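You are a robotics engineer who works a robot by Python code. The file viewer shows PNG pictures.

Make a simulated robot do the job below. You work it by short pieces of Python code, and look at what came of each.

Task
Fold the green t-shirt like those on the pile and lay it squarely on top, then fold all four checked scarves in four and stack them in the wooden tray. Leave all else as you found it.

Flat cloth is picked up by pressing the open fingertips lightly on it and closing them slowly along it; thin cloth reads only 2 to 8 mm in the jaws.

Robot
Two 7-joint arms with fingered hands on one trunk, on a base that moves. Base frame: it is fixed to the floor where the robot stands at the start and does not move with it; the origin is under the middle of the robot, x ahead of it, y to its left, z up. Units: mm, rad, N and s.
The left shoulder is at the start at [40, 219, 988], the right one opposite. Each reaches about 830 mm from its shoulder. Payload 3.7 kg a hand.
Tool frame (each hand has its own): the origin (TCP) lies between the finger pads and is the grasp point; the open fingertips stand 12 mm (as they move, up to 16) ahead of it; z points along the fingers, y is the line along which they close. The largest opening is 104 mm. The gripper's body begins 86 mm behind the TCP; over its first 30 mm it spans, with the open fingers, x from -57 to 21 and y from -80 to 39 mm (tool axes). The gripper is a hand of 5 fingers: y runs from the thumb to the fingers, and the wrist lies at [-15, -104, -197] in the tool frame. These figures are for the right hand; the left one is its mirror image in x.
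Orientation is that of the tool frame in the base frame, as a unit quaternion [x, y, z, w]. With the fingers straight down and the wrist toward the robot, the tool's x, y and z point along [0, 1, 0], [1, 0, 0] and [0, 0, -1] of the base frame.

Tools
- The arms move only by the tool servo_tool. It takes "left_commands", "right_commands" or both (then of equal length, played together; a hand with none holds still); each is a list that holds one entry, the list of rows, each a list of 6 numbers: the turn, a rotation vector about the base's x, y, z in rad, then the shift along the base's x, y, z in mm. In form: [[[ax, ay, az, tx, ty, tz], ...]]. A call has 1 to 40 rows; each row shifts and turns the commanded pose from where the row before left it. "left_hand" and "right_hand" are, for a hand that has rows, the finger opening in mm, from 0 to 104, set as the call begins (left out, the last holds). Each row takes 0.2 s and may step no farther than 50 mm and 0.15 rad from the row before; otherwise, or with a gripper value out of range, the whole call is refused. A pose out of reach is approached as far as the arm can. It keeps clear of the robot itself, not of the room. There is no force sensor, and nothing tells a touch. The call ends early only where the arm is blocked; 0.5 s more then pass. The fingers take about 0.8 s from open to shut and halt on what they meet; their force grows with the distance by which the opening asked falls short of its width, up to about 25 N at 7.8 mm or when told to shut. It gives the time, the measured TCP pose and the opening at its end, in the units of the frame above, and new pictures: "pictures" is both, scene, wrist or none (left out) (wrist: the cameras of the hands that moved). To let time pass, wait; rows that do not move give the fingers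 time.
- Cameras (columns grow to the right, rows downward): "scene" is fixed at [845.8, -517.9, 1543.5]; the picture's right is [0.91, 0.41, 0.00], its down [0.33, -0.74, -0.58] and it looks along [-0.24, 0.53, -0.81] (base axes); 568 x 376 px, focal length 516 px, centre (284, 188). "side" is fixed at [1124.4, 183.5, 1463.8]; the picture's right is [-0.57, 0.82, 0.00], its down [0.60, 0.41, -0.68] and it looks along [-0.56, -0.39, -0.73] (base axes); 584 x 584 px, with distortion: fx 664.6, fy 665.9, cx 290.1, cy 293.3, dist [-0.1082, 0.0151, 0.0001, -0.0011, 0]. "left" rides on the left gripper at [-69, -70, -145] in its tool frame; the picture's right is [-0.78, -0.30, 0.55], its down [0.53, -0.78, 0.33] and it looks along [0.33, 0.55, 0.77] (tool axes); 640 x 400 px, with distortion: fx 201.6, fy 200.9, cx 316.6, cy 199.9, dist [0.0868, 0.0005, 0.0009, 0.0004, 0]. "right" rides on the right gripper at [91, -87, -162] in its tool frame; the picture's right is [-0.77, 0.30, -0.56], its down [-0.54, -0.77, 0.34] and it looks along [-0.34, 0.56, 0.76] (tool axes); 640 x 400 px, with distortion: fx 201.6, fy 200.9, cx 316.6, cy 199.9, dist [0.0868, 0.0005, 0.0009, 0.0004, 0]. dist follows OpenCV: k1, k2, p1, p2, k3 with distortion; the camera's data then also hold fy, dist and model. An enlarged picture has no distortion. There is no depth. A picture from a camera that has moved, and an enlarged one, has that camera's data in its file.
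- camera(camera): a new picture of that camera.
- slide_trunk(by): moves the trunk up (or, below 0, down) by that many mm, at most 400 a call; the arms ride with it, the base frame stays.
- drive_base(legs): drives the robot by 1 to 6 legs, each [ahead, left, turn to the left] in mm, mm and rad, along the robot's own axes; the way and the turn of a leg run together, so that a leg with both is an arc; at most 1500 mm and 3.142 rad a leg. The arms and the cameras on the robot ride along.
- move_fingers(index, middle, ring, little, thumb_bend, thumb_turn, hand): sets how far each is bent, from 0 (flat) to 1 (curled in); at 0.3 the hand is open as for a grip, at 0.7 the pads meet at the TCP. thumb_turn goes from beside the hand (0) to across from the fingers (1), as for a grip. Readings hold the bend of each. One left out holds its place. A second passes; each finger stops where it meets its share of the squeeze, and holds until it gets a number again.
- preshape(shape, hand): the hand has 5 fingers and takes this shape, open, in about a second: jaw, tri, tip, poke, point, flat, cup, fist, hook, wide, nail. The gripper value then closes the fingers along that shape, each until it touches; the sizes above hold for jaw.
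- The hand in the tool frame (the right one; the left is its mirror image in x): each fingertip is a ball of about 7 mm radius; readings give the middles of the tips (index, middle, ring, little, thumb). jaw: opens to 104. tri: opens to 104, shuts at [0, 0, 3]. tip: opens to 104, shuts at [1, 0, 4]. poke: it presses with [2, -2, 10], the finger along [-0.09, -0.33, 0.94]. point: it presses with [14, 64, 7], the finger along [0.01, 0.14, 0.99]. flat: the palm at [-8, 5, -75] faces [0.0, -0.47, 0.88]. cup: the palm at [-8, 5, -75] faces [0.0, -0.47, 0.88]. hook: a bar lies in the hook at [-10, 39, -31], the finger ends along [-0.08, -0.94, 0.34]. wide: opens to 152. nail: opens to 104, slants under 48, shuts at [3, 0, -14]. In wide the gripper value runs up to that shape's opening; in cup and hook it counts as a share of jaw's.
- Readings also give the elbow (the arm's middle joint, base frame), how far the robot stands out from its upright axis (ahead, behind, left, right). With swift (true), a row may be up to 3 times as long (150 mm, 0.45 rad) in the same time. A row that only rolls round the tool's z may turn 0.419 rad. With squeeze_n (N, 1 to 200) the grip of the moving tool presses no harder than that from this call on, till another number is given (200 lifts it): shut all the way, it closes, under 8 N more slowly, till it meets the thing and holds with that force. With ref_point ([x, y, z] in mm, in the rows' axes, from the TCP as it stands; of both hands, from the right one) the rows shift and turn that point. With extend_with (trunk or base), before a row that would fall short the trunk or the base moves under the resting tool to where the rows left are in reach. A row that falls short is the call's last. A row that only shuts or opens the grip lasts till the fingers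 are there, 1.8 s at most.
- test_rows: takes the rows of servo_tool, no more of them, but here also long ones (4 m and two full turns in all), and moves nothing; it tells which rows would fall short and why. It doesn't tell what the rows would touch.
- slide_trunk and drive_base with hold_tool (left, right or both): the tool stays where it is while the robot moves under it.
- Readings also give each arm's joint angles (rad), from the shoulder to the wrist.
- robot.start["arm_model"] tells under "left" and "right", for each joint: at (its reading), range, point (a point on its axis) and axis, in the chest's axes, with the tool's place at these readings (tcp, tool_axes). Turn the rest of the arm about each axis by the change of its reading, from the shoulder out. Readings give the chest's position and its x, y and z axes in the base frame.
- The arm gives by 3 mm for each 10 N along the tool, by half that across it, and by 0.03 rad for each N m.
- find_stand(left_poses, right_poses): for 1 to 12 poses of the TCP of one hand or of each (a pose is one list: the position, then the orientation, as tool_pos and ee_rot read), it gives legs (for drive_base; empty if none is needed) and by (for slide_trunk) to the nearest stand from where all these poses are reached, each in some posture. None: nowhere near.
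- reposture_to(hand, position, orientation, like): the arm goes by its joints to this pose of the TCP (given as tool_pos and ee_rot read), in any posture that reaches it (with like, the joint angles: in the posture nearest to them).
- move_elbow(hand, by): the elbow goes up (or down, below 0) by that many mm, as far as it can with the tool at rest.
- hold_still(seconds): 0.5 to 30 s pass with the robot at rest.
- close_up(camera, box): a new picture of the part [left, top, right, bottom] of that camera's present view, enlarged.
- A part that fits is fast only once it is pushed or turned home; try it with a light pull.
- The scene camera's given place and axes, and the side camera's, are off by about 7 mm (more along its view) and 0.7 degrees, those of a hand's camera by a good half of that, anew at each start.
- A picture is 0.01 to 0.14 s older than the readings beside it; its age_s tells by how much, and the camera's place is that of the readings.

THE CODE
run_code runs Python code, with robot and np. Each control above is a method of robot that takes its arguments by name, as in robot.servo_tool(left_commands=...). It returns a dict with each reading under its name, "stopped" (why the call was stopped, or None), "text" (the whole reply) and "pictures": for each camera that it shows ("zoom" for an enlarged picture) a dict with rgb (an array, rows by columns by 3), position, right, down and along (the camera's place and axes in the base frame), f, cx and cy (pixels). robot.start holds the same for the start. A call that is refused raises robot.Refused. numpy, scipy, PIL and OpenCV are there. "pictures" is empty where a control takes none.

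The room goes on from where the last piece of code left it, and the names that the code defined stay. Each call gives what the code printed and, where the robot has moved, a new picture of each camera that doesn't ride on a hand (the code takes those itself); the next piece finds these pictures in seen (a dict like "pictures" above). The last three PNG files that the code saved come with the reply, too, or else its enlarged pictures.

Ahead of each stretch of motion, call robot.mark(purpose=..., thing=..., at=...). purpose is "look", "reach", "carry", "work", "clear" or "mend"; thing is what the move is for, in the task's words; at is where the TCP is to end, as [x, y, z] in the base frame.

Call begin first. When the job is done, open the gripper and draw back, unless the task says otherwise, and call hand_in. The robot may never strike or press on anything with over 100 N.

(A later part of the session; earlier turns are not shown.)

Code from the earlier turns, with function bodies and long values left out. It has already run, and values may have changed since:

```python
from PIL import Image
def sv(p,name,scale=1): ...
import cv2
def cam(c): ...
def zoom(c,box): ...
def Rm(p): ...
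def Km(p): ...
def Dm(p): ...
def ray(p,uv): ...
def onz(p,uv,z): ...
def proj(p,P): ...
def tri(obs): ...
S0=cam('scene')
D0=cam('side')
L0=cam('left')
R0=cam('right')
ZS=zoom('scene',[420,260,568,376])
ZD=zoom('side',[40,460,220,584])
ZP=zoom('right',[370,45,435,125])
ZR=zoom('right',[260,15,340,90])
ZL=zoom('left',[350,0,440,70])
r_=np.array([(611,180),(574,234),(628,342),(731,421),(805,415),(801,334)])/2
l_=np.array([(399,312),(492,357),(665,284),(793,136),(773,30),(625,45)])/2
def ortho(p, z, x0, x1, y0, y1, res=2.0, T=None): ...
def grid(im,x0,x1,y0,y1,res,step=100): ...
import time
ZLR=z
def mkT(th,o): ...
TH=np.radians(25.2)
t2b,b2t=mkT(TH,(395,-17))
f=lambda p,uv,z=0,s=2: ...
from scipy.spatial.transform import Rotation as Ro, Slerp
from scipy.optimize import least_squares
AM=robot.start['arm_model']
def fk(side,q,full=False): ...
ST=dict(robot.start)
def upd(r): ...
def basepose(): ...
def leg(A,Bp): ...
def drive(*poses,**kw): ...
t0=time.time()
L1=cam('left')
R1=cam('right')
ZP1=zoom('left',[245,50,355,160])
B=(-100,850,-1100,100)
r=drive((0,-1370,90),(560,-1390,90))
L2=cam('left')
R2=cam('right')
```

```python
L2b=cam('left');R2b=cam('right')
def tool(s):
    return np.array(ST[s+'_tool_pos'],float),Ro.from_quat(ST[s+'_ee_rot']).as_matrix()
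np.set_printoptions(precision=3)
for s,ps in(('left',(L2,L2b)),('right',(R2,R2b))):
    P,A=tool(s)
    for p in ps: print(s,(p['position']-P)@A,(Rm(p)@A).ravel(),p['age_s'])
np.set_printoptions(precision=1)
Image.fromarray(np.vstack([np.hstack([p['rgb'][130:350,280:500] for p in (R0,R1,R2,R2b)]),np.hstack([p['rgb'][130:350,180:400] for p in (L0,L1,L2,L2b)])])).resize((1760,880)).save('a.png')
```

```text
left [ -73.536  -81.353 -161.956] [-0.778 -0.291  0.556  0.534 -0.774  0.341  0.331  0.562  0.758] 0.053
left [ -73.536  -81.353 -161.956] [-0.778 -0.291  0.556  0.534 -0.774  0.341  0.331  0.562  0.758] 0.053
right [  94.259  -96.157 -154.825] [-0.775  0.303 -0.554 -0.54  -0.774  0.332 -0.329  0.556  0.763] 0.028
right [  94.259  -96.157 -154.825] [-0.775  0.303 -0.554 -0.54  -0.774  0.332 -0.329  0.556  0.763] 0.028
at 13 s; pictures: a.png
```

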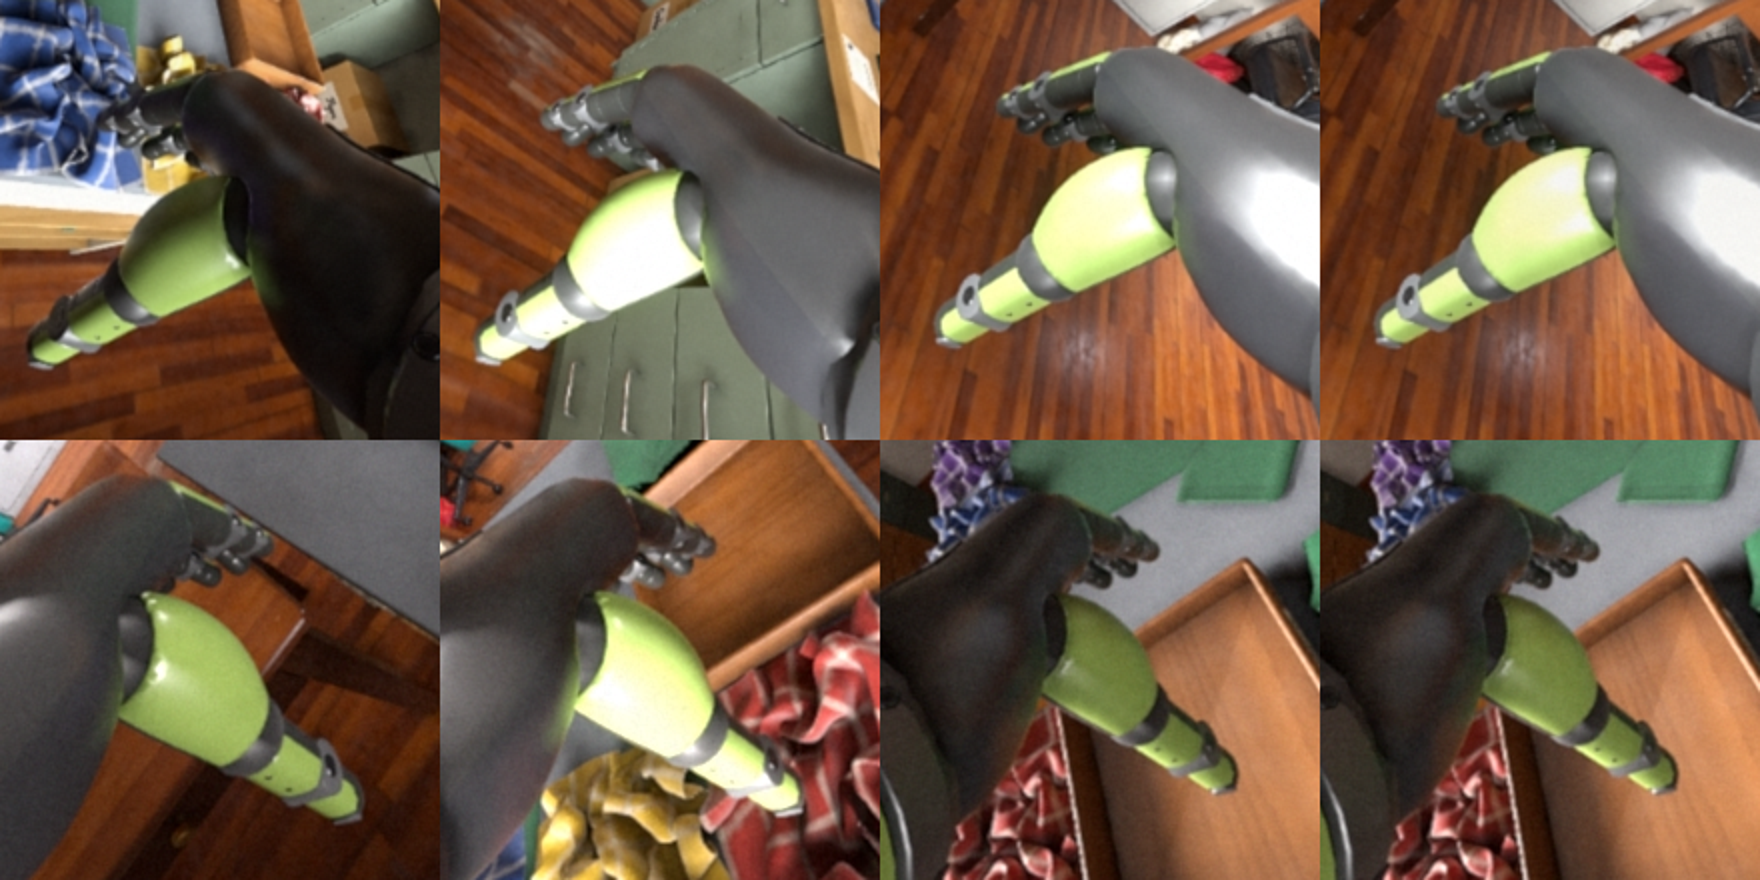

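```python
def tips(s):
    P,A=tool(s);return P+np.array(ST[s+'_fingertips'])@A.T
def draw(p,pts,scale=2,col=(255,0,0),lines=False):
    im=cv2.resize(np.asarray(p['rgb']).astype(np.uint8),None,fx=scale,fy=scale,interpolation=cv2.INTER_CUBIC)
    uv=(proj(p,pts)+0.5)*scale-0.5
    for q in uv:
        if abs(q).max()<5000: cv2.circle(im,(int(round(q[0])),int(round(q[1]))),3,col,-1)
    return im
Image.fromarray(np.hstack([draw(L2,tips('left'),3)[400:1000,700:1300],draw(R2,tips('right'),3)[400:1000,800:1400]])).save('a.png')
ZP2=zoom('right',[0,0,290,230]);sv(ZP2,'b.png',2)
ZP3=zoom('left',[270,50,640,400]);sv(ZP3,'c.png',2)
def T3(obs):
    X,e=tri([(p,np.array(uv)/2) for p,uv in obs]);return b2t(X).round(),e
print('collar pt +v',T3([(L2,(791,423)),(R2,(199,6)),(L1,(550,308))]))
print('collar pt -v',T3([(L2,(903,570)),(R2,(24,60))]))
print('tray far right rim',T3([(L2,(932,700)),(ZP1,(965,372))]))
print('tray far left rim',T3([(L2,(724,379)),(ZP,(558,567))]))
print('table corner',T3([(R2,(446,437)),(ZP1,(753,60))]))
```

```text
collar pt +v (array([ 485., -757.,  810.]), [9.5, 10.1, 19.2])
collar pt -v (array([ 490., -871.,  805.]), [1.9, 1.9])
tray far right rim (array([ 465., -925.,  816.]), [0.9, 0.9])
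tray far left rim (array([ 458., -713.,  820.]), [3.7, 3.7])
table corner (array([ 752., -938.,  772.]), [1.4, 1.4])
at 13 s; pictures: a.png, b.png, c.png
```

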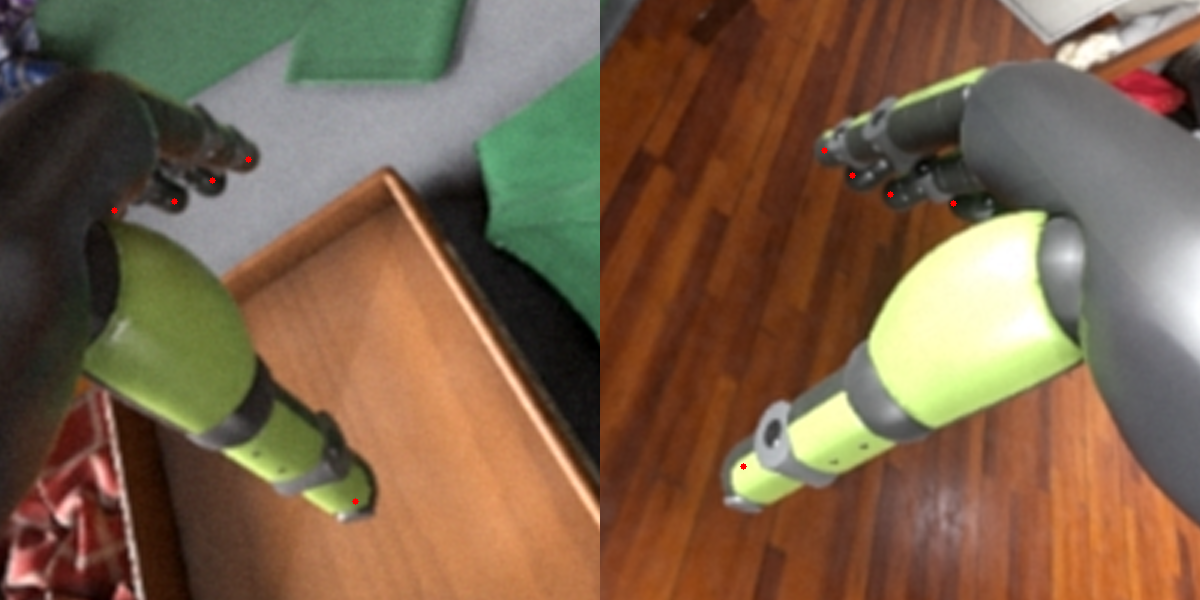

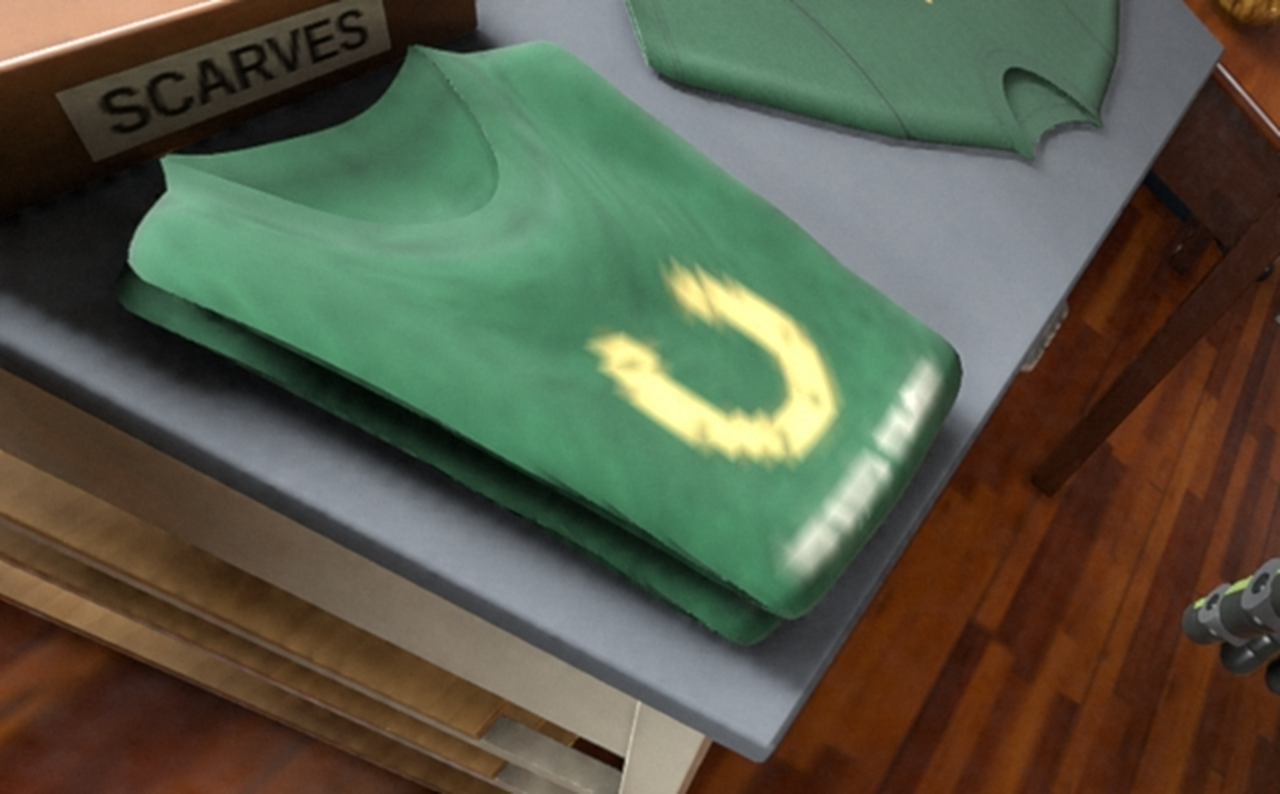

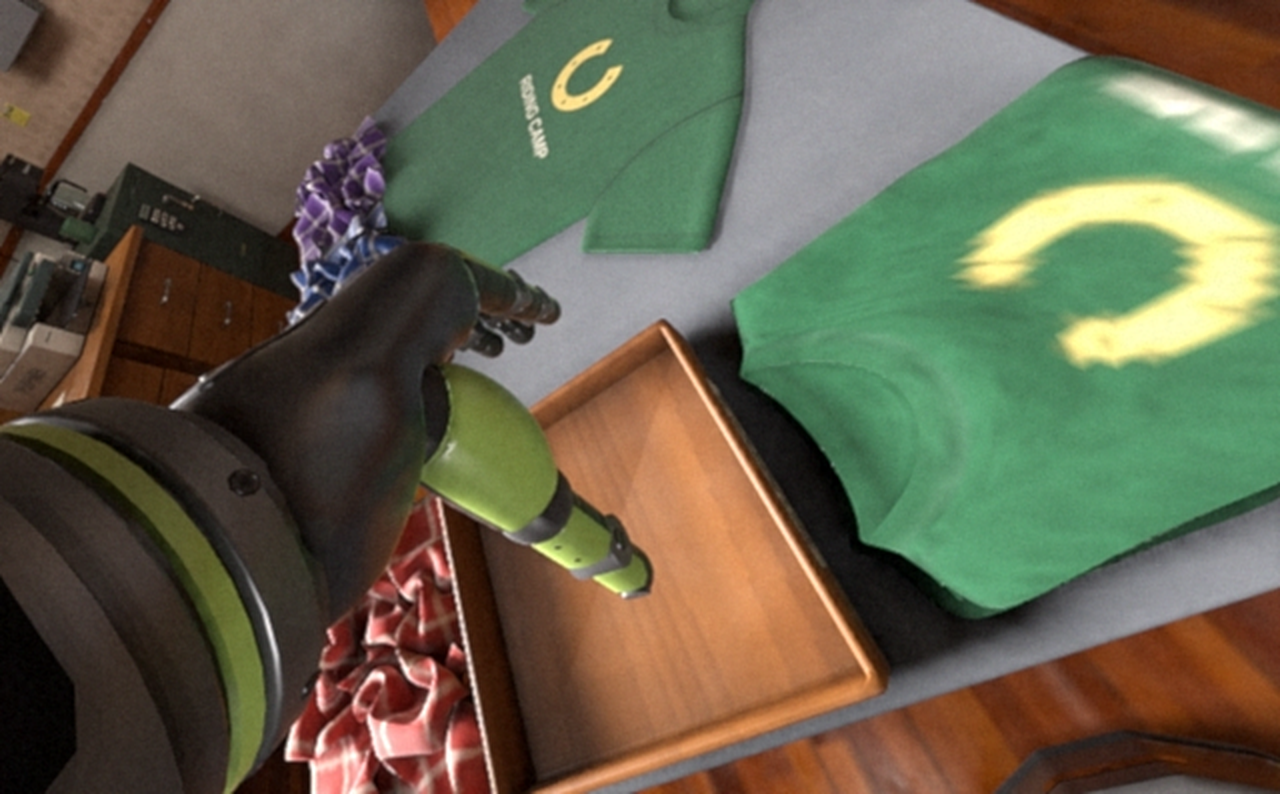

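```python
B=(200,780,-980,-660)
ims=[grid(ortho(p,812,*B,res=0.7,T=t2b),*B,0.7,step=50) for p in (ZP2,ZP3,ZP1)]
Image.fromarray(np.hstack(ims)).save('a.png')
B=(150,800,-750,50)
Image.fromarray(grid(ortho(L2,775,*B,res=0.8,T=t2b),*B,0.8,step=50)).save('b.png')
Image.fromarray(grid(ortho(seen['scene'],775,*B,res=0.8,T=t2b),*B,0.8,step=50)).save('c.png')
```

```text
at 13 s; pictures: a.png, b.png, c.png
```

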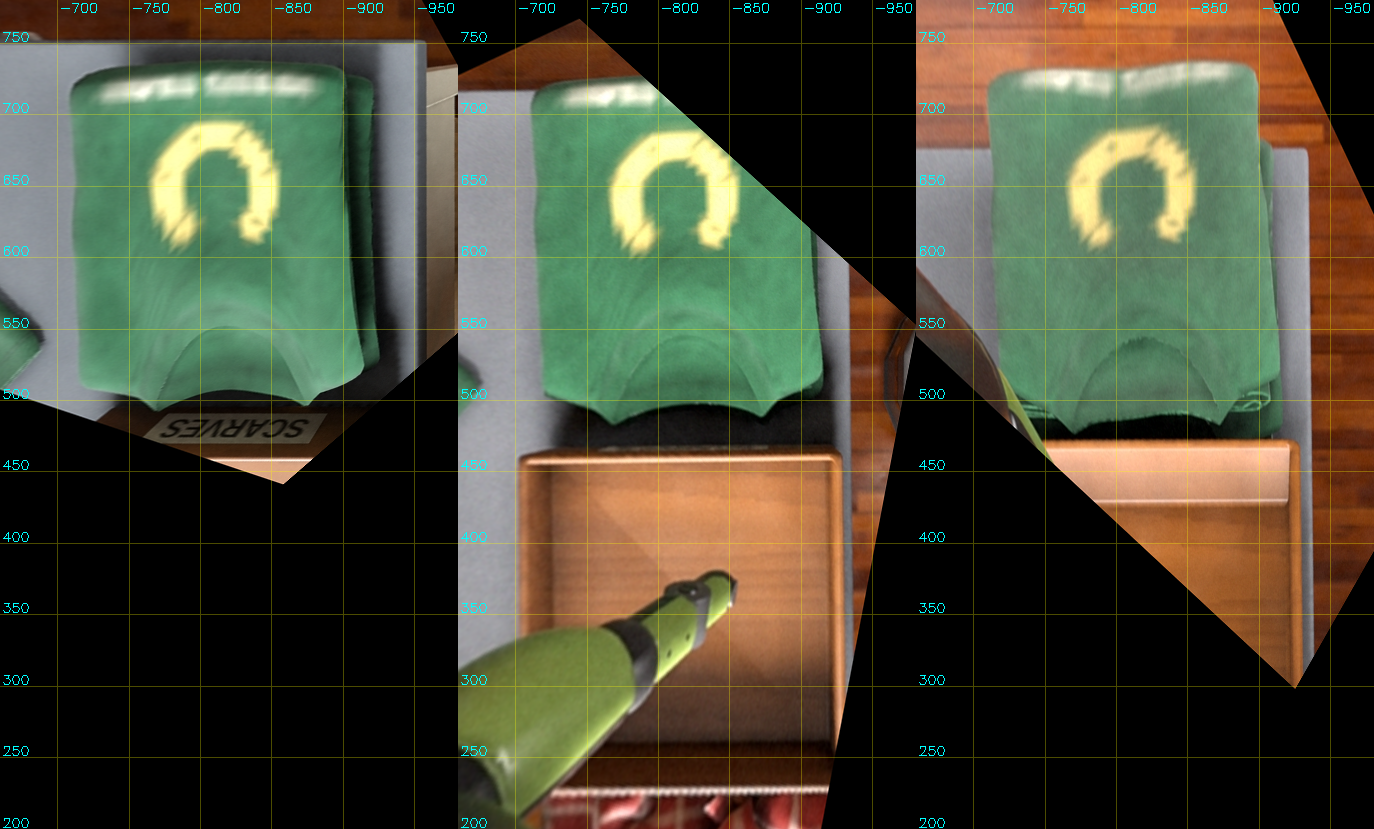

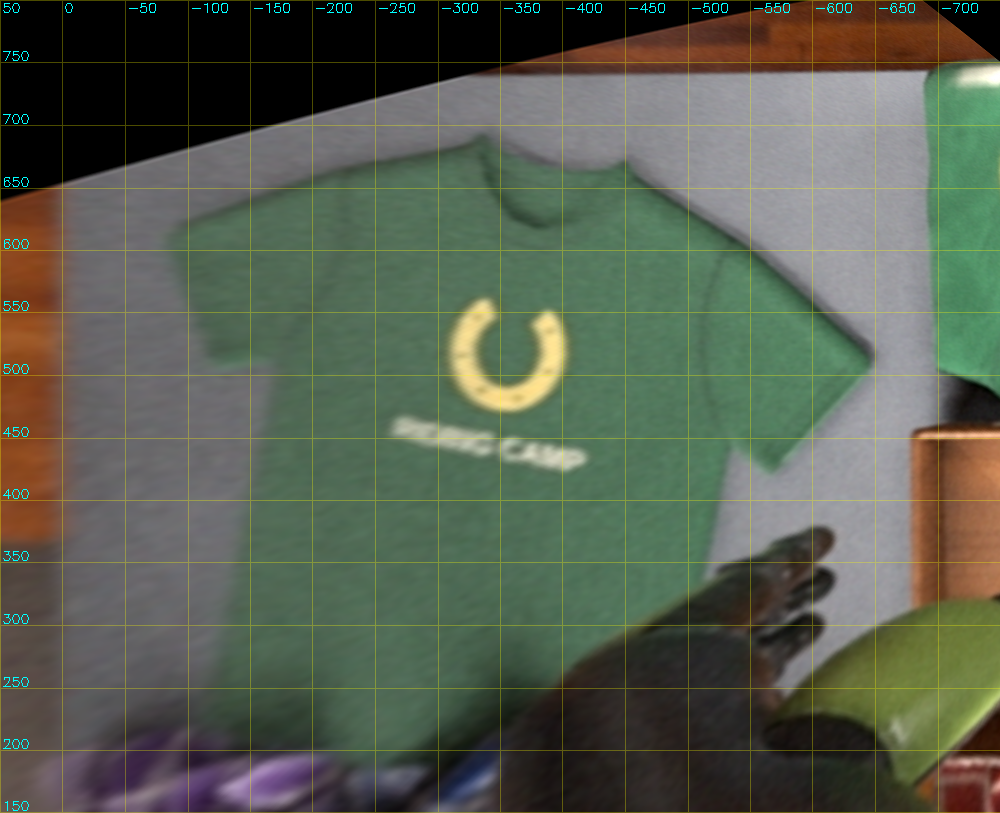

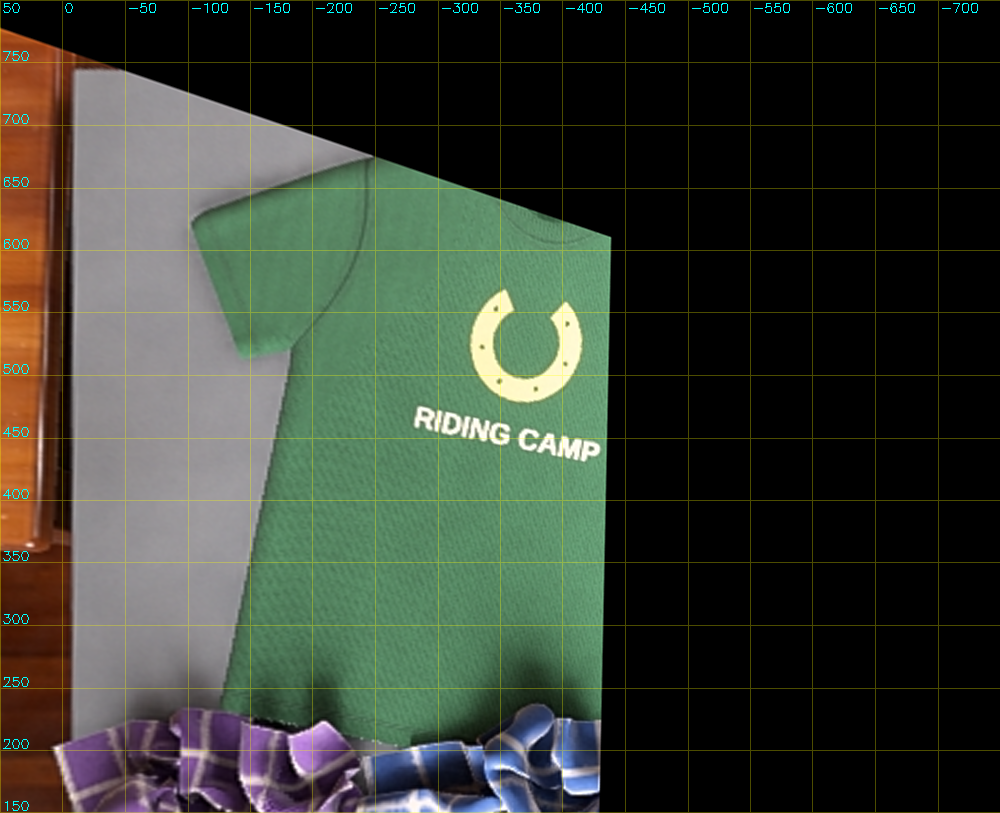

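```python
R00=np.array([[0,1,0],[1,0,0],[0,0,-1]],float).T
def ori(yaw,pitch=0,roll=0):
    # yaw: table-frame heading of thumb->fingers line, deg; pitch: tips forward; roll: tips to the hand's left
    return Ro.from_euler('ZYX',[np.radians(yaw)+TH,-np.radians(pitch),np.radians(roll)]).as_matrix()@R00
def unori(A):
    e=Ro.from_matrix(A@R00.T).as_euler('ZYX');return np.array([(np.degrees(e[0]-TH)+90)%360-90,-np.degrees(e[1]),np.degrees(e[2])])
def ik(side,P,A,seeds=None,n=12,rs=0):
    rg=np.array(AM[side]['range']);rng=np.random.default_rng(rs)
    def res(q):
        p,a=fk(side,q);return np.r_[(p-P),200*Ro.from_matrix(a@A.T).as_rotvec()]
    best=None
    S=list(seeds or [])+[np.array(AM['left']['at']),np.array(AM['right']['at'])]+[rng.uniform(rg[:,0],rg[:,1]) for _ in range(n)]
    for q0 in S:
        r=least_squares(res,np.clip(q0,rg[:,0]+.04,rg[:,1]-.04),bounds=(rg[:,0]+.03,rg[:,1]-.03),max_nfev=60)
        e=np.linalg.norm(r.fun)
        if best is None or e<best[0]: best=(e,r.x)
        if e<0.5:break
    return best
def chestpose(Pt,A,base,zc):
    h=np.radians(base[2])+TH;Rz=Ro.from_euler('z',h).as_matrix();o=t2b([base[0],base[1],zc])
    return Rz.T@(t2b(Pt)-o),Rz.T@A
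def feas(side,Pt,o,base,zc,n=3):
    P,A=chestpose(Pt,ori(*o),base,zc);e,q=ik(side,P,A,n=n)
    return round(e,1),q.round(2),fk(side,q,True)[2][3].round()
def report():
    for s in('left','right'):
        P,A=tool(s);print(s,b2t(P),unori(A),'w',ST[s+'_grip_width'],'q',np.round(ST[s+'_joint angles'],2).tolist(),'elbow',b2t(ST[s+'_elbow']).round())
    print('base',basepose(),'chest z',ST['chest position'][2],'t',ST['t'])
report()
for zc in (988,1100,1180):
    print(zc)
    for nm,s,P,o in [('pick R','right',(655,-250,783),(180,0,0)),('pick L','left',(598,-535,783),(160,0,0)),('high R','right',(780,-200,1290),(180,40,0)),('high L','left',(780,-500,1290),(180,40,0)),('lay R','right',(305,-200,795),(180,10,0)),('lay L','left',(305,-500,795),(180,10,0))]:
        print(' ',nm,feas(s,P,o,(1030,-360,180),zc))
```

```text
left [ 429.4 -805.8  946.1] [89.2 -0.3  0.4] w 103.5 q [1.33, 0.23, -0.58, 1.48, 0.55, -1.95, 0.57] elbow [  268. -1046.   929.]
right [ 839.3 -953.6  950.2] [89.2 -0.5  0.2] w 103.5 q [-0.2, 2.23, 0.43, 2.05, 1.77, -0.93, 0.82] elbow [ 1010. -1303.  1182.]
base [  545.2 -1394.2    89.3] chest z 987.7 t 13.3
988
  pick R (np.float64(0.0), array([ 1. ,  0.6, -1. ,  2.4,  0.7, -2. ,  1.3]), array([ 269., -390., -134.]))
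  pick L (np.float64(0.0), array([ 0.7,  0.7, -0.5,  2.2,  0.8, -1.7,  0.5]), array([ 206.,  419., -183.]))
  high R (np.float64(0.0), array([ 2.7,  0.7, -1.1,  1.9,  1.6, -2. ,  1.1]), array([ 127., -413.,  236.]))
  high L (np.float64(0.2), array([ 2.8,  0.7, -1.1,  1.9,  1.6, -2. ,  1.2]), array([127., 400., 247.]))
  lay R (np.float64(0.0), array([ 1.1,  0.1, -0.3,  1. ,  0.1, -1.2,  0.2]), array([ 325., -230., -136.]))
  lay L (np.float64(0.0), array([ 1.1,  0.1, -0.5,  1. ,  0.2, -1.2,  0.4]), array([ 330.,  245., -124.]))
1100
  pick R (np.float64(0.7), array([ 0.5,  0.6, -0.9,  2.3,  0.2, -1.8,  1.1]), array([ 177., -379., -236.]))
  pick L (np.float64(0.2), array([ 0.6,  0.9, -0.9,  2.2,  0.7, -1.2,  0.7]), array([ 169.,  461., -161.]))
  high R (np.float64(0.3), array([ 2.6,  0.8, -1. ,  2.3,  1.7, -2. ,  1.5]), array([ 146., -440.,  201.]))
  high L (np.float64(0.2), array([ 2.6,  0.8, -1.1,  2.3,  1.7, -1.9,  1.5]), array([143., 426., 219.]))
  lay R (np.float64(0.0), array([ 1.2,  0.3, -1.4,  0.9,  0.7, -0.8,  0.8]), array([ 329., -308.,  -91.]))
  lay L (np.float64(0.0), array([ 1. ,  0.1, -0.5,  0.9,  0.2, -1. ,  0.4]), array([ 310.,  244., -163.]))
1180
  pick R (np.float64(0.3), array([ 0.3,  0.6, -1. ,  2.2,  0. , -1.5,  1.1]), array([ 136., -380., -255.]))
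  pick L (np.float64(0.2), array([ 0.2,  0.6, -0.5,  2. ,  0.5, -1.2,  0.3]), array([ 108.,  397., -254.]))
  high R (np.float64(26.5), array([ 0.6,  2.4,  0.9,  2.5,  2. , -1.1,  1.4]), array([ -87., -423.,  209.]))
  high L (np.float64(22.0), array([ 2.9,  0.8, -1.4,  2.5,  1.8, -1.7,  1.7]), array([ 87., 435., 230.]))
  lay R (np.float64(0.0), array([ 1.5,  0.1, -2.5,  0.7,  1.4, -0.3,  1.2]), array([ 352., -242.,  -48.]))
  lay L (np.float64(0.0), array([ 1.5,  0.1, -2.5,  0.6,  1.4, -0.3,  1.2]), array([352., 230., -51.]))
at 13 s; pictures: none, as the robot has not moved
```

```python
robot.mark(purpose='reach',thing='green t-shirt',at=t2b([630,-390,1050]).tolist())
upd(robot.slide_trunk(by=100))
r=drive((745,-1370,90),(1150,-945,180),(1095,-365,180))
report()
L3=cam('left');R3=cam('right');sv(L3,'a.png',2);sv(R3,'b.png',2)
```

```text
base [1112.9 -359.8  179.1] t 23.6
left [ 521.2 -472.4 1045.6] [179.1  -0.3   0.6] w 103.5 q [1.33, 0.23, -0.58, 1.48, 0.56, -1.95, 0.57] elbow [ 761. -637. 1029.]
right [ 669.7  -62.7 1049.3] [179.1  -0.6   0.3] w 103.5 q [-0.2, 2.24, 0.43, 2.05, 1.77, -0.94, 0.83] elbow [1020.  106. 1282.]
base [1112.9 -359.8  179.1] chest z 1086.3 t 23.6
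at 24 s; pictures: scene, side, a.png, b.png
```

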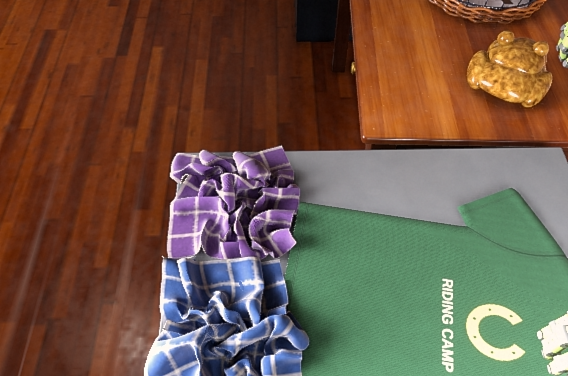

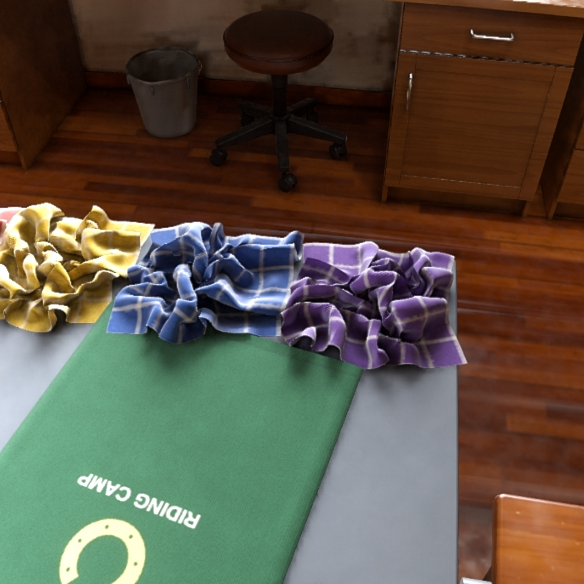

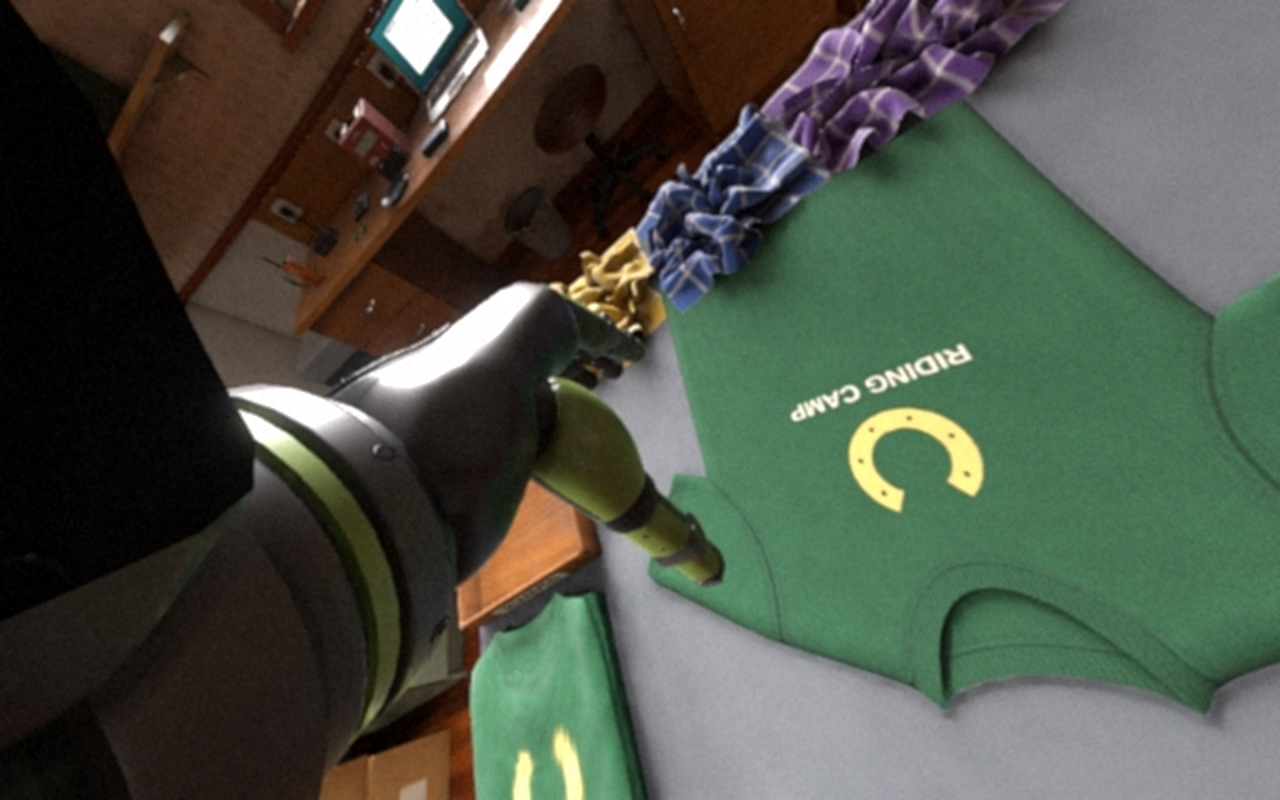

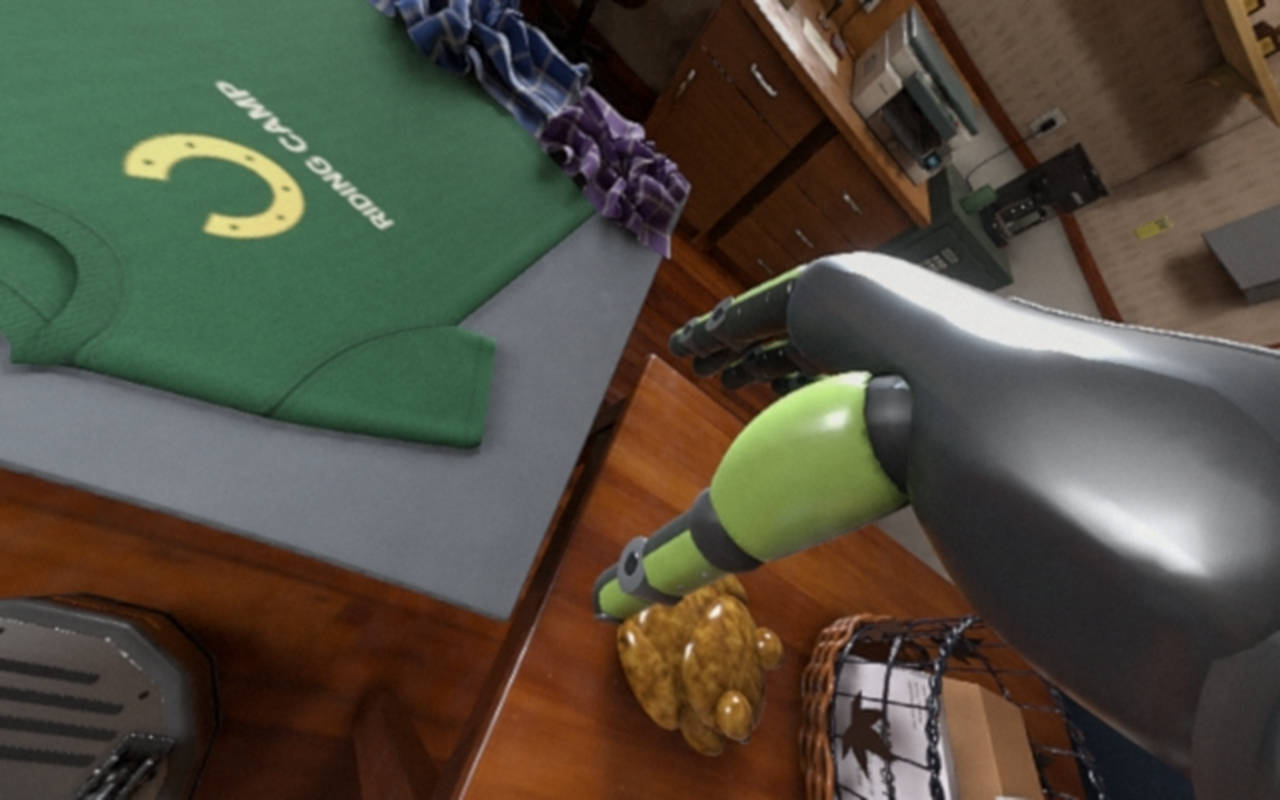

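```python
ZL3=zoom('left',[380,160,510,270]);ZR3=zoom('right',[50,30,210,130])
def dots(p,guess):
    g=np.asarray(p['rgb']).astype(float);y=g[...,0]
    m=(y>0.5*(np.percentile(y,99)+np.percentile(y,30))).astype(np.uint8)
    n,lab,st,ce=cv2.connectedComponentsWithStats(1-m)
    ce=np.array([c for c,s_ in zip(ce,st) if 6<s_[4]<400])
    out=[]
    for q in guess:
        dd=np.linalg.norm(ce-q,axis=1);out.append(ce[dd.argmin()])
    return np.array(out)
D6=np.array([tri([(ZS,s_),(ZD,d_)])[0] for s_,d_ in zip(np.array([(575,273),(472,241),(397,284),(400,374),(483,448),(588,451)])/1.5,np.array([(373,852),(470,718),(449,585),(335,540),(202,610),(140,753)])/1.5)])
OBS=[]
for nm,p,c in[('ZS',ZS,'scene'),('ZD',ZD,'side'),('ZR',ZR,'right'),('ZL',ZL,'left'),('ZL3',ZL3,'left'),('ZR3',ZR3,'right')]:
    g=proj(p,D6);yel=np.asarray(p['rgb']).astype(float);msk=(yel[...,0]-yel[...,2]>70)&(yel[...,0]>170)
    if nm=='ZR': g=r_
    elif nm=='ZL': g=l_
    elif nm in('ZL3','ZR3'):
        full={'ZL3':(L3,[(967,475),(950,435),(909,418),(873,429),(861,461),(886,493)]),'ZR3':(R3,[(234,227),(286,217),(281,185),(242,157),(190,145),(148,162)])}[nm]
        g=proj(p,onz(full[0],np.array(full[1])/2,775))
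    q=dots(p,g);print(nm,(q-g).round(0).tolist())
    for i in range(6):OBS.append(('d%d'%i,c,p,q[i]))
def add(n,*L):
    for c,p,uv,s_ in L: OBS.append((n,c,p,(np.array(uv,float)+.5)/s_-.5))
add('tfl',('scene',S0,(1404,369),2.5),('left',ZLR,(788,404),2),('right',R3,(506,617),2),('right',ZP2,(1223,47),2))
add('tfr',('left',ZP1,(753,60),2),('right',ZP2,(764,757),2))
add('pur',('scene',S0,(705,364),2.5),('side',D0,(934,725),2),('left',L0,(849,511),2),('right',R0,(87,72),2),('right',R3,(668,257),2))
add('arm',('scene',S0,(1174,568),2.5),('left',ZLR,(1047,282),2),('left',L3,(1214,317),2),('right',R3,(457,326),2))
add('blu',('side',D0,(214,665),2),('left',L3,(683,313),2))
add('c1',('right',ZR,(933,140),2),('left',L3,(946,709),2),('left',L2,(810,96),2),('right',ZP2,(1033,158),2))
add('c2',('left',ZLR,(1018,95),2),('left',L3,(1208,714),2),('right',R3,(11,362),2),('left',L2,(776,43),2),('right',ZP2,(1100,125),2))
add('st',('scene',S0,(905,350),2.5),('side',D0,(992,990),2),('left',ZLR,(1020,655),2),('right',R3,(652,353),2))
add('pc',('left',ZP3,(861,541),2),('right',ZP2,(161,155),2),('left',ZP1,(797,481),2))
add('pc2',('left',ZP3,(740,375),2),('right',ZP2,(410,44),2),('left',ZP1,(546,720),2))
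CN=['scene','side','left','right'];names=sorted(set(o[0] for o in OBS))
def corr(p,x):
    q=dict(p);R=Rm(p);R2_=Ro.from_rotvec(x[:3]).as_matrix()@R
    q['right'],q['down'],q['along']=R2_;q['position']=np.array(p['position'],float)+x[3:]@R;return q
X0=np.array([tri([(p,uv) for n_,c,p,uv in OBS if n_==n])[0] for n in names])
def res(x):
    C=x[:24].reshape(4,6);X=x[24:].reshape(-1,3);o=[]
    for n,c,p,uv in OBS:
        q=corr(p,C[CN.index(c)]);d=ray(q,uv)[0];w=X[names.index(n)]-q['position']
        e=w-d*(w@d);o.append(e/((1.5 if c in('left','right') else 0.5)+np.linalg.norm(w)*0.002))
    for i,c in enumerate(CN):
        k=1 if i<2 else 0.55
        o.append(C[i,:3]/(0.008*k));o.append(C[i,3:]/(5*k))
    return np.concatenate(o)
sol=least_squares(res,np.r_[np.zeros(24),X0.ravel()],loss='soft_l1',x_scale=np.r_[np.tile([.01]*3+[5]*3,4),np.full(X0.size,5)])
CAL=dict(zip(CN,sol.x[:24].reshape(4,6)))
for c in CN:print(c,np.degrees(CAL[c][:3]).round(2).tolist(),CAL[c][3:])
for n,X in zip(names,sol.x[24:].reshape(-1,3)):print(n,b2t(X),tri([(corr(p,CAL[c]),uv) for n_,c,p,uv in OBS if n_==n])[1])
```

```text
ZS [[7.0, 6.0], [7.0, 6.0], [6.0, 6.0], [6.0, 6.0], [6.0, 6.0], [7.0, 5.0]]
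ZD [[11.0, -8.0], [11.0, -7.0], [11.0, -7.0], [10.0, -7.0], [10.0, -6.0], [11.0, -6.0]]
ZR [[-0.0, 1.0], [-0.0, 0.0], [-1.0, -1.0], [-1.0, -0.0], [-1.0, 0.0], [0.0, 0.0]]
ZL [[-1.0, -0.0], [-1.0, 0.0], [-0.0, -0.0], [-0.0, -0.0], [-0.0, 0.0], [-0.0, -0.0]]
ZL3 [[-0.0, -2.0], [2.0, 1.0], [-0.0, -0.0], [-3.0, 1.0], [-1.0, -1.0], [-4.0, 0.0]]
ZR3 [[-1.0, 0.0], [-10.0, 1.0], [8.0, 6.0], [12.0, 1.0], [0.0, 0.0], [1.0, 0.0]]
scene [-0.06, 0.31, 0.26] [-0.4 -0.4 -2.2]
side [-0.03, 0.25, -0.09] [-1.9 -0.9  0.6]
left [-0.17, -0.02, -0.12] [ 0.9  0.6 -2.5]
right [-0.12, 0.12, 0.39] [-1.7 -1.2  1.3]
arm [ 516.9 -182.2  778.5] [3.2, 1.7, 1.6, 0.9]
blu [ 223.7 -472.6  781.5] [0.0, 0.0]
c1 [ 672.8 -457.9  780.2] [1.7, 0.5, 1.1, 1.5]
c2 [ 694.6 -344.6  779.2] [2.0, 0.7, 2.1, 1.4, 0.3]
d0 [ 548.1 -346.5  781. ] [0.5, 0.2, 0.9, 0.2, 0.5, 0.8]
d1 [ 517.9 -335.4  781.1] [0.4, 0.2, 1.0, 0.4, 0.5, 0.7]
d2 [ 490.4 -349.5  781.2] [0.4, 0.2, 1.0, 0.5, 0.4, 0.8]
d3 [ 484.6 -378.6  781.1] [0.5, 0.1, 1.0, 0.6, 0.4, 0.8]
d4 [ 504.8 -402.1  781.1] [0.6, 0.1, 0.9, 0.5, 0.3, 0.9]
d5 [ 536.9 -403.2  781. ] [0.7, 0.1, 0.8, 0.3, 0.4, 0.9]
pc [ 490.1 -874.   806.8] [0.7, 0.9, 0.6]
pc2 [ 485.2 -767.7  805.9] [1.3, 0.7, 1.6]
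pur [195.6   4.7 779.2] [2.1, 1.6, 2.9, 1.1, 3.8]
st [362.4  44.5 752.6] [3.4, 1.0, 2.9, 1.5]
tfl [738.8  -4.7 774.8] [1.6, 1.0, 0.9, 0.1]
tfr [ 750.4 -942.   773.8] [1.7, 1.7]
at 24 s; pictures: 038_zoom.png, 039_zoom.png
```

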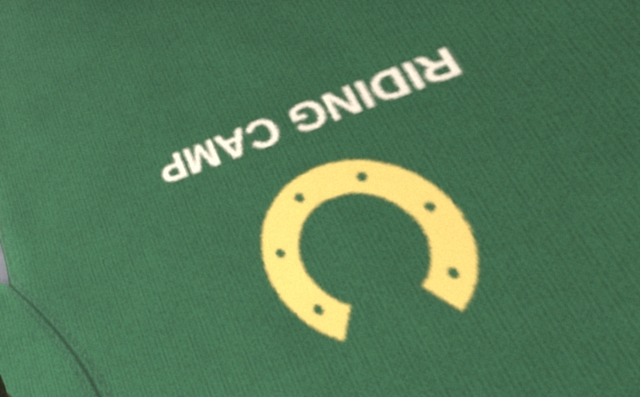

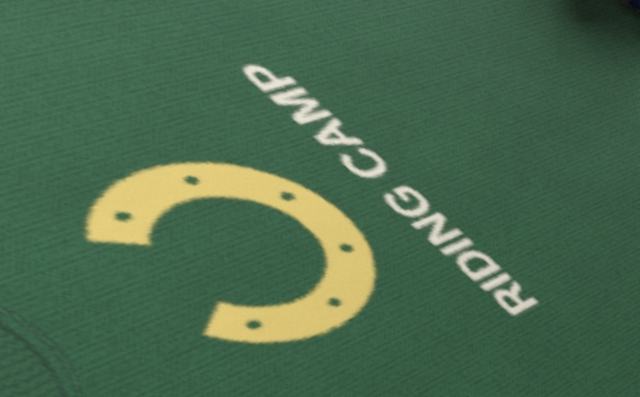

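```python
def C(c): return corr(cam(c),CAL[c])
def Z(c,box): return corr(zoom(c,box),CAL[c])
def top(p,B,z=779,res=0.8,step=50,pts=None,g=True):
    im=ortho(p,z,*B,res=res,T=t2b)
    if g: im=grid(im,*B,res,step=step)
    if pts is not None:
        for q in pts: cv2.circle(im,(int(round((B[3]-q[1])/res)),int(round((B[1]-q[0])/res))),3,(255,0,0),-1)
    return im
def save(im,n): Image.fromarray(im).save(n+'.png')
def at(p,uv,z,s=1): return b2t(onz(p,(np.array(uv,float).reshape(-1,2)+.5)/s-.5,z))
B=(130,780,-720,0)
save(top(corr(L3,CAL['left']),B),'a');save(top(corr(R3,CAL['right']),B),'b')
```

```text
at 24 s; pictures: a.png, b.png
```

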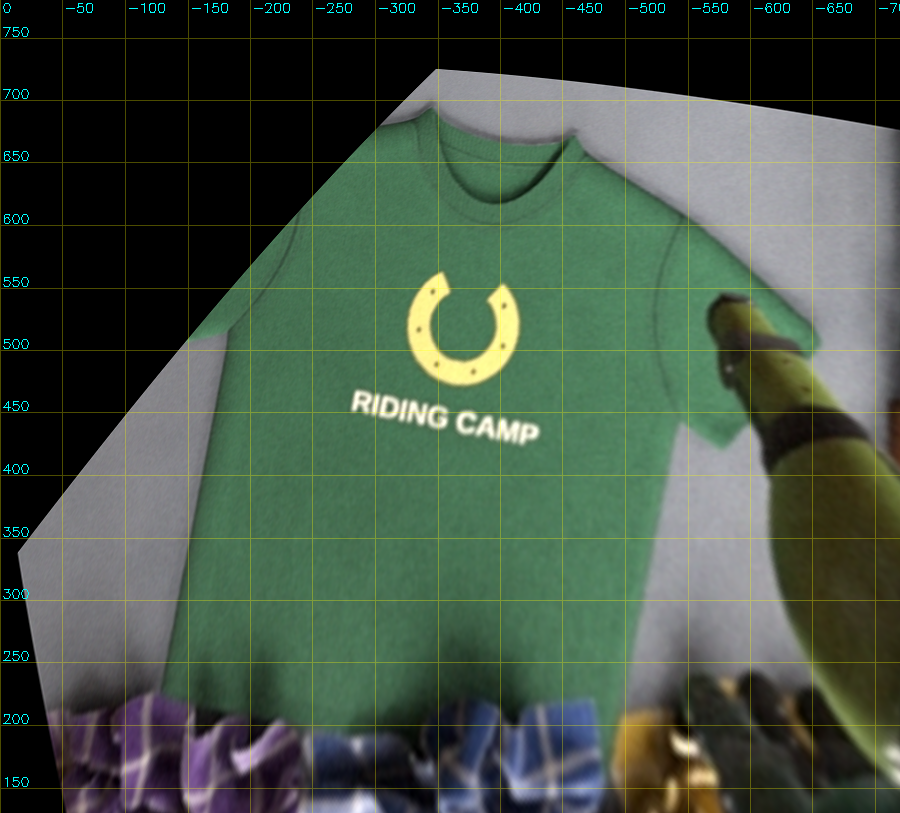

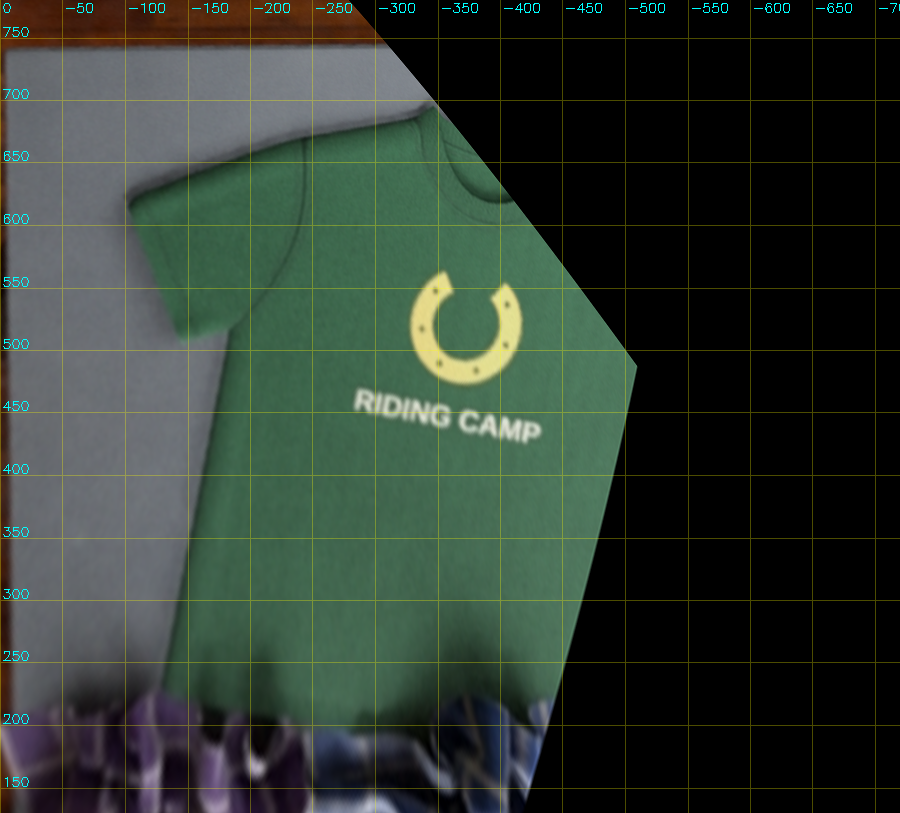

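```python
from scipy.interpolate import PchipInterpolator, CubicSpline
CMD={}
def cur(s):
    P,A=tool(s);return np.r_[b2t(P),unori(A)]
def sync():
    for s in('left','right'):CMD[s]=cur(s)
sync()
def plan(W,v=40,w=0.12,ease=True,kind='pchip',nmin=1):
    # W: {side:[ (u,v,z,yaw,pitch,roll), ...]} same count for both sides
    Ws={}
    for s,L in W.items():
        a=np.array([CMD[s]]+[np.array(x,float) for x in L]);a[0,3]+=360*np.round((a[1,3]-a[0,3])/360);Ws[s]=a
    n=len(next(iter(Ws.values())))
    cost=lambda a:np.maximum(np.linalg.norm(np.diff(a[:,:3],axis=0),axis=1)/v,np.radians(np.linalg.norm(np.diff(a[:,3:],axis=0),axis=1))/w)
    seg=np.maximum(np.max([cost(a) for a in Ws.values()],axis=0),1e-3);k=np.r_[0,np.cumsum(seg)]
    F={s:(PchipInterpolator(k,a) if kind=='pchip' else CubicSpline(k,a,bc_type='natural')) for s,a in Ws.items()}
    tt=np.linspace(0,k[-1],400);c=np.r_[0,np.cumsum(np.max([cost(f(tt)) for f in F.values()],axis=0))]+np.arange(400)*1e-9
    if ease and c[-1]>2.5:
        N=max(int(np.ceil(c[-1]+1.0)),nmin);wt=np.ones(N);wt[0]=wt[-1]=0.5
    else:
        N=max(int(np.ceil(c[-1]-1e-3)),nmin);wt=np.ones(N)
    ts=np.interp(np.r_[0,np.cumsum(wt)]/wt.sum()*c[-1],c,tt)
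    return {s:f(ts) for s,f in F.items()}
def rows(a):
    P=t2b(a[:,:3]);Rs=[ori(*x[3:]) for x in a]
    return [np.r_[Ro.from_matrix(Rs[i+1]@Rs[i].T).as_rotvec(),P[i+1]-P[i]].round(5).tolist() for i in range(len(a)-1)]
def test(W,**kw):
    pl=plan(W,**kw);a={s+'_commands':[rows(x)[:40]] for s,x in pl.items()}
    r=robot.test_rows(**a);print(len(next(iter(pl.values())))-1,'rows:',r['text'][:900]);return r
def go(W,grip=None,sq=None,hold=0,quiet=False,extra={},**kw):
    pl=plan(W,**kw);RW={s:rows(x)+[[0]*6]*hold for s,x in pl.items()};N=len(next(iter(RW.values())))
    for i in range(0,N,40):
        a={s+'_commands':[x[i:i+40]] for s,x in RW.items()}
        if grip is not None and i==0:
            for s in RW:
                g=grip.get(s) if isinstance(grip,dict) else grip
                if g is not None:a[s+'_hand']=float(g)
        if sq is not None and i==0:a['squeeze_n']=sq
        r=upd(robot.servo_tool(**a,**extra))
        if r.get('stopped'):
            print(r['text'][:600]);sync();report();raise RuntimeError('stopped')
    for s,x in pl.items():
        CMD[s]=x[-1]
        if not quiet:
            e=cur(s)-CMD[s];e[3]=(e[3]+180)%360-180
            print(s,cur(s),'err',e,'w',ST[s+'_grip_width'],'t',ST['t'])
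    return r
def mark(p,th,P): robot.mark(purpose=p,thing=th,at=[float(x) for x in t2b(np.array(P,float)[:3]).round(1)])
GR=np.array([651,-254,783,181,0,0.]);GL=np.array([596,-531,783,157,0,0.])
up=lambda g,dz:np.array(g,float)+[0,0,dz,0,0,0]
W={'left':[up(GL,90)+[-10,5,0,3,0,0],up(GL,30)],'right':[up(GR,90)+[0,20,0,0,0,0],up(GR,30)]}
test(W)
```

```text
9 rows: right hand would fall short: row 8, 9 (row 8: joint 1, 2 at its end (1 is at the shoulder); short by 18.0 mm and 0.0 rad; another posture of the arm reaches the last pose; with extend_with the robot looks for a place from which the rows are in reach)
left fingertips at the last pose, as now bent (base frame): [[1104.0, -240.0, 811.0], [1104.0, -257.0, 810.0], [1103.0, -275.0, 814.0], [1107.0, -289.0, 833.0], [1221.0, -242.0, 812.0]]
right fingertips at the last pose, as now bent (base frame): [[1045.0, -1.0, 812.0], [1036.0, 13.0, 811.0], [1029.0, 29.0, 815.0], [1024.0, 43.0, 834.0], [1147.0, 55.0, 812.0]]
at 24 s; pictures: scene, side
```

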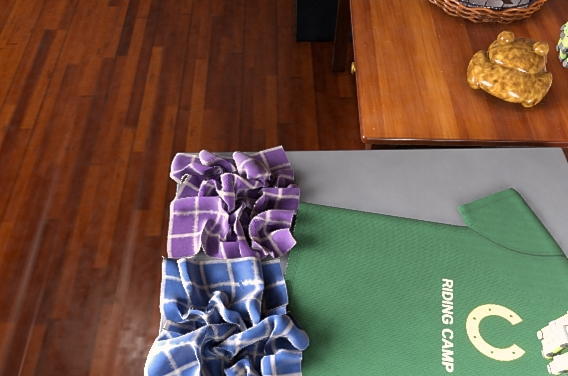

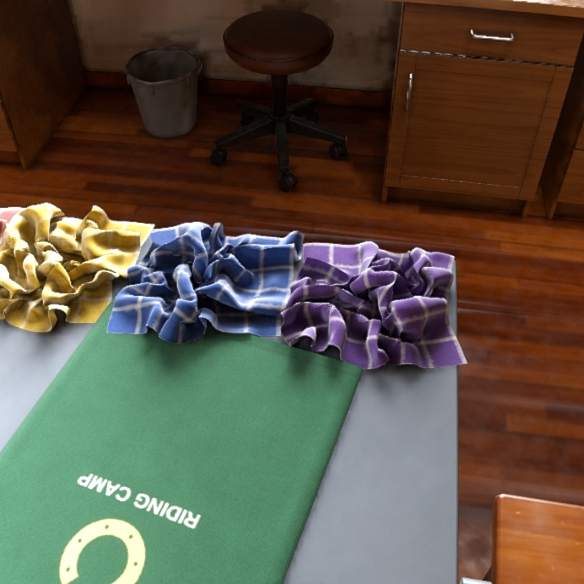

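```python
def chest():
    return np.array(ST['chest position'],float),np.array(ST['chest axes'],float).T
def ik_near(s,pose,q0,wq=3):
    o,Rc=chest();P=Rc.T@(t2b(pose[:3])-o);A=Rc.T@ori(*pose[3:]);rg=np.array(AM[s]['range'])
    def res(q):
        p,a=fk(s,q);return np.r_[(p-P),200*Ro.from_matrix(a@A.T).as_rotvec(),0.3*wq*(q-q0)]
    r=least_squares(res,np.clip(q0,rg[:,0]+.05,rg[:,1]-.05),bounds=(rg[:,0]+.03,rg[:,1]-.03));return r.x,np.linalg.norm(r.fun[:6])
tg=up(GR,110)
q,e=ik_near('right',tg,np.array([0.8,0.8,-0.9,2.0,0.8,-1.4,0.8]));print(q.round(2).tolist(),e)
o,Rc=chest();q0=np.array(ST['right_joint angles'])
for t in np.linspace(0,1,6):
    p,a,pts=fk('right',q0+(q-q0)*t,True);print(b2t(Rc@p+o).round(),b2t(Rc@pts[3]+o).round(),b2t(Rc@pts[5]+o).round())
B=(300,1300,-100,700)
save(top(corr(R3,CAL['right']),B,z=752,res=1.2,step=100),'a')
```

```text
[1.04, 0.53, -0.95, 2.12, 0.67, -1.84, 1.1] 0.0044652887593213935
[ 671.  -64. 1051.] [1019.  108. 1281.] [ 774.  -49. 1249.]
[ 695.   35. 1005.] [1063.  163. 1191.] [ 797.   39. 1204.]
[704.  44. 928.] [1056.  180. 1084.] [ 793.   58. 1133.]
[687. -23. 870.] [1000.  158.  995.] [ 764.    5. 1078.]
[ 661. -133.  858.] [913. 100. 948.] [ 738. -104. 1066.]
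[ 651. -254.  893.] [826.  13. 954.] [ 755. -237. 1090.]
at 24 s; pictures: a.png
```

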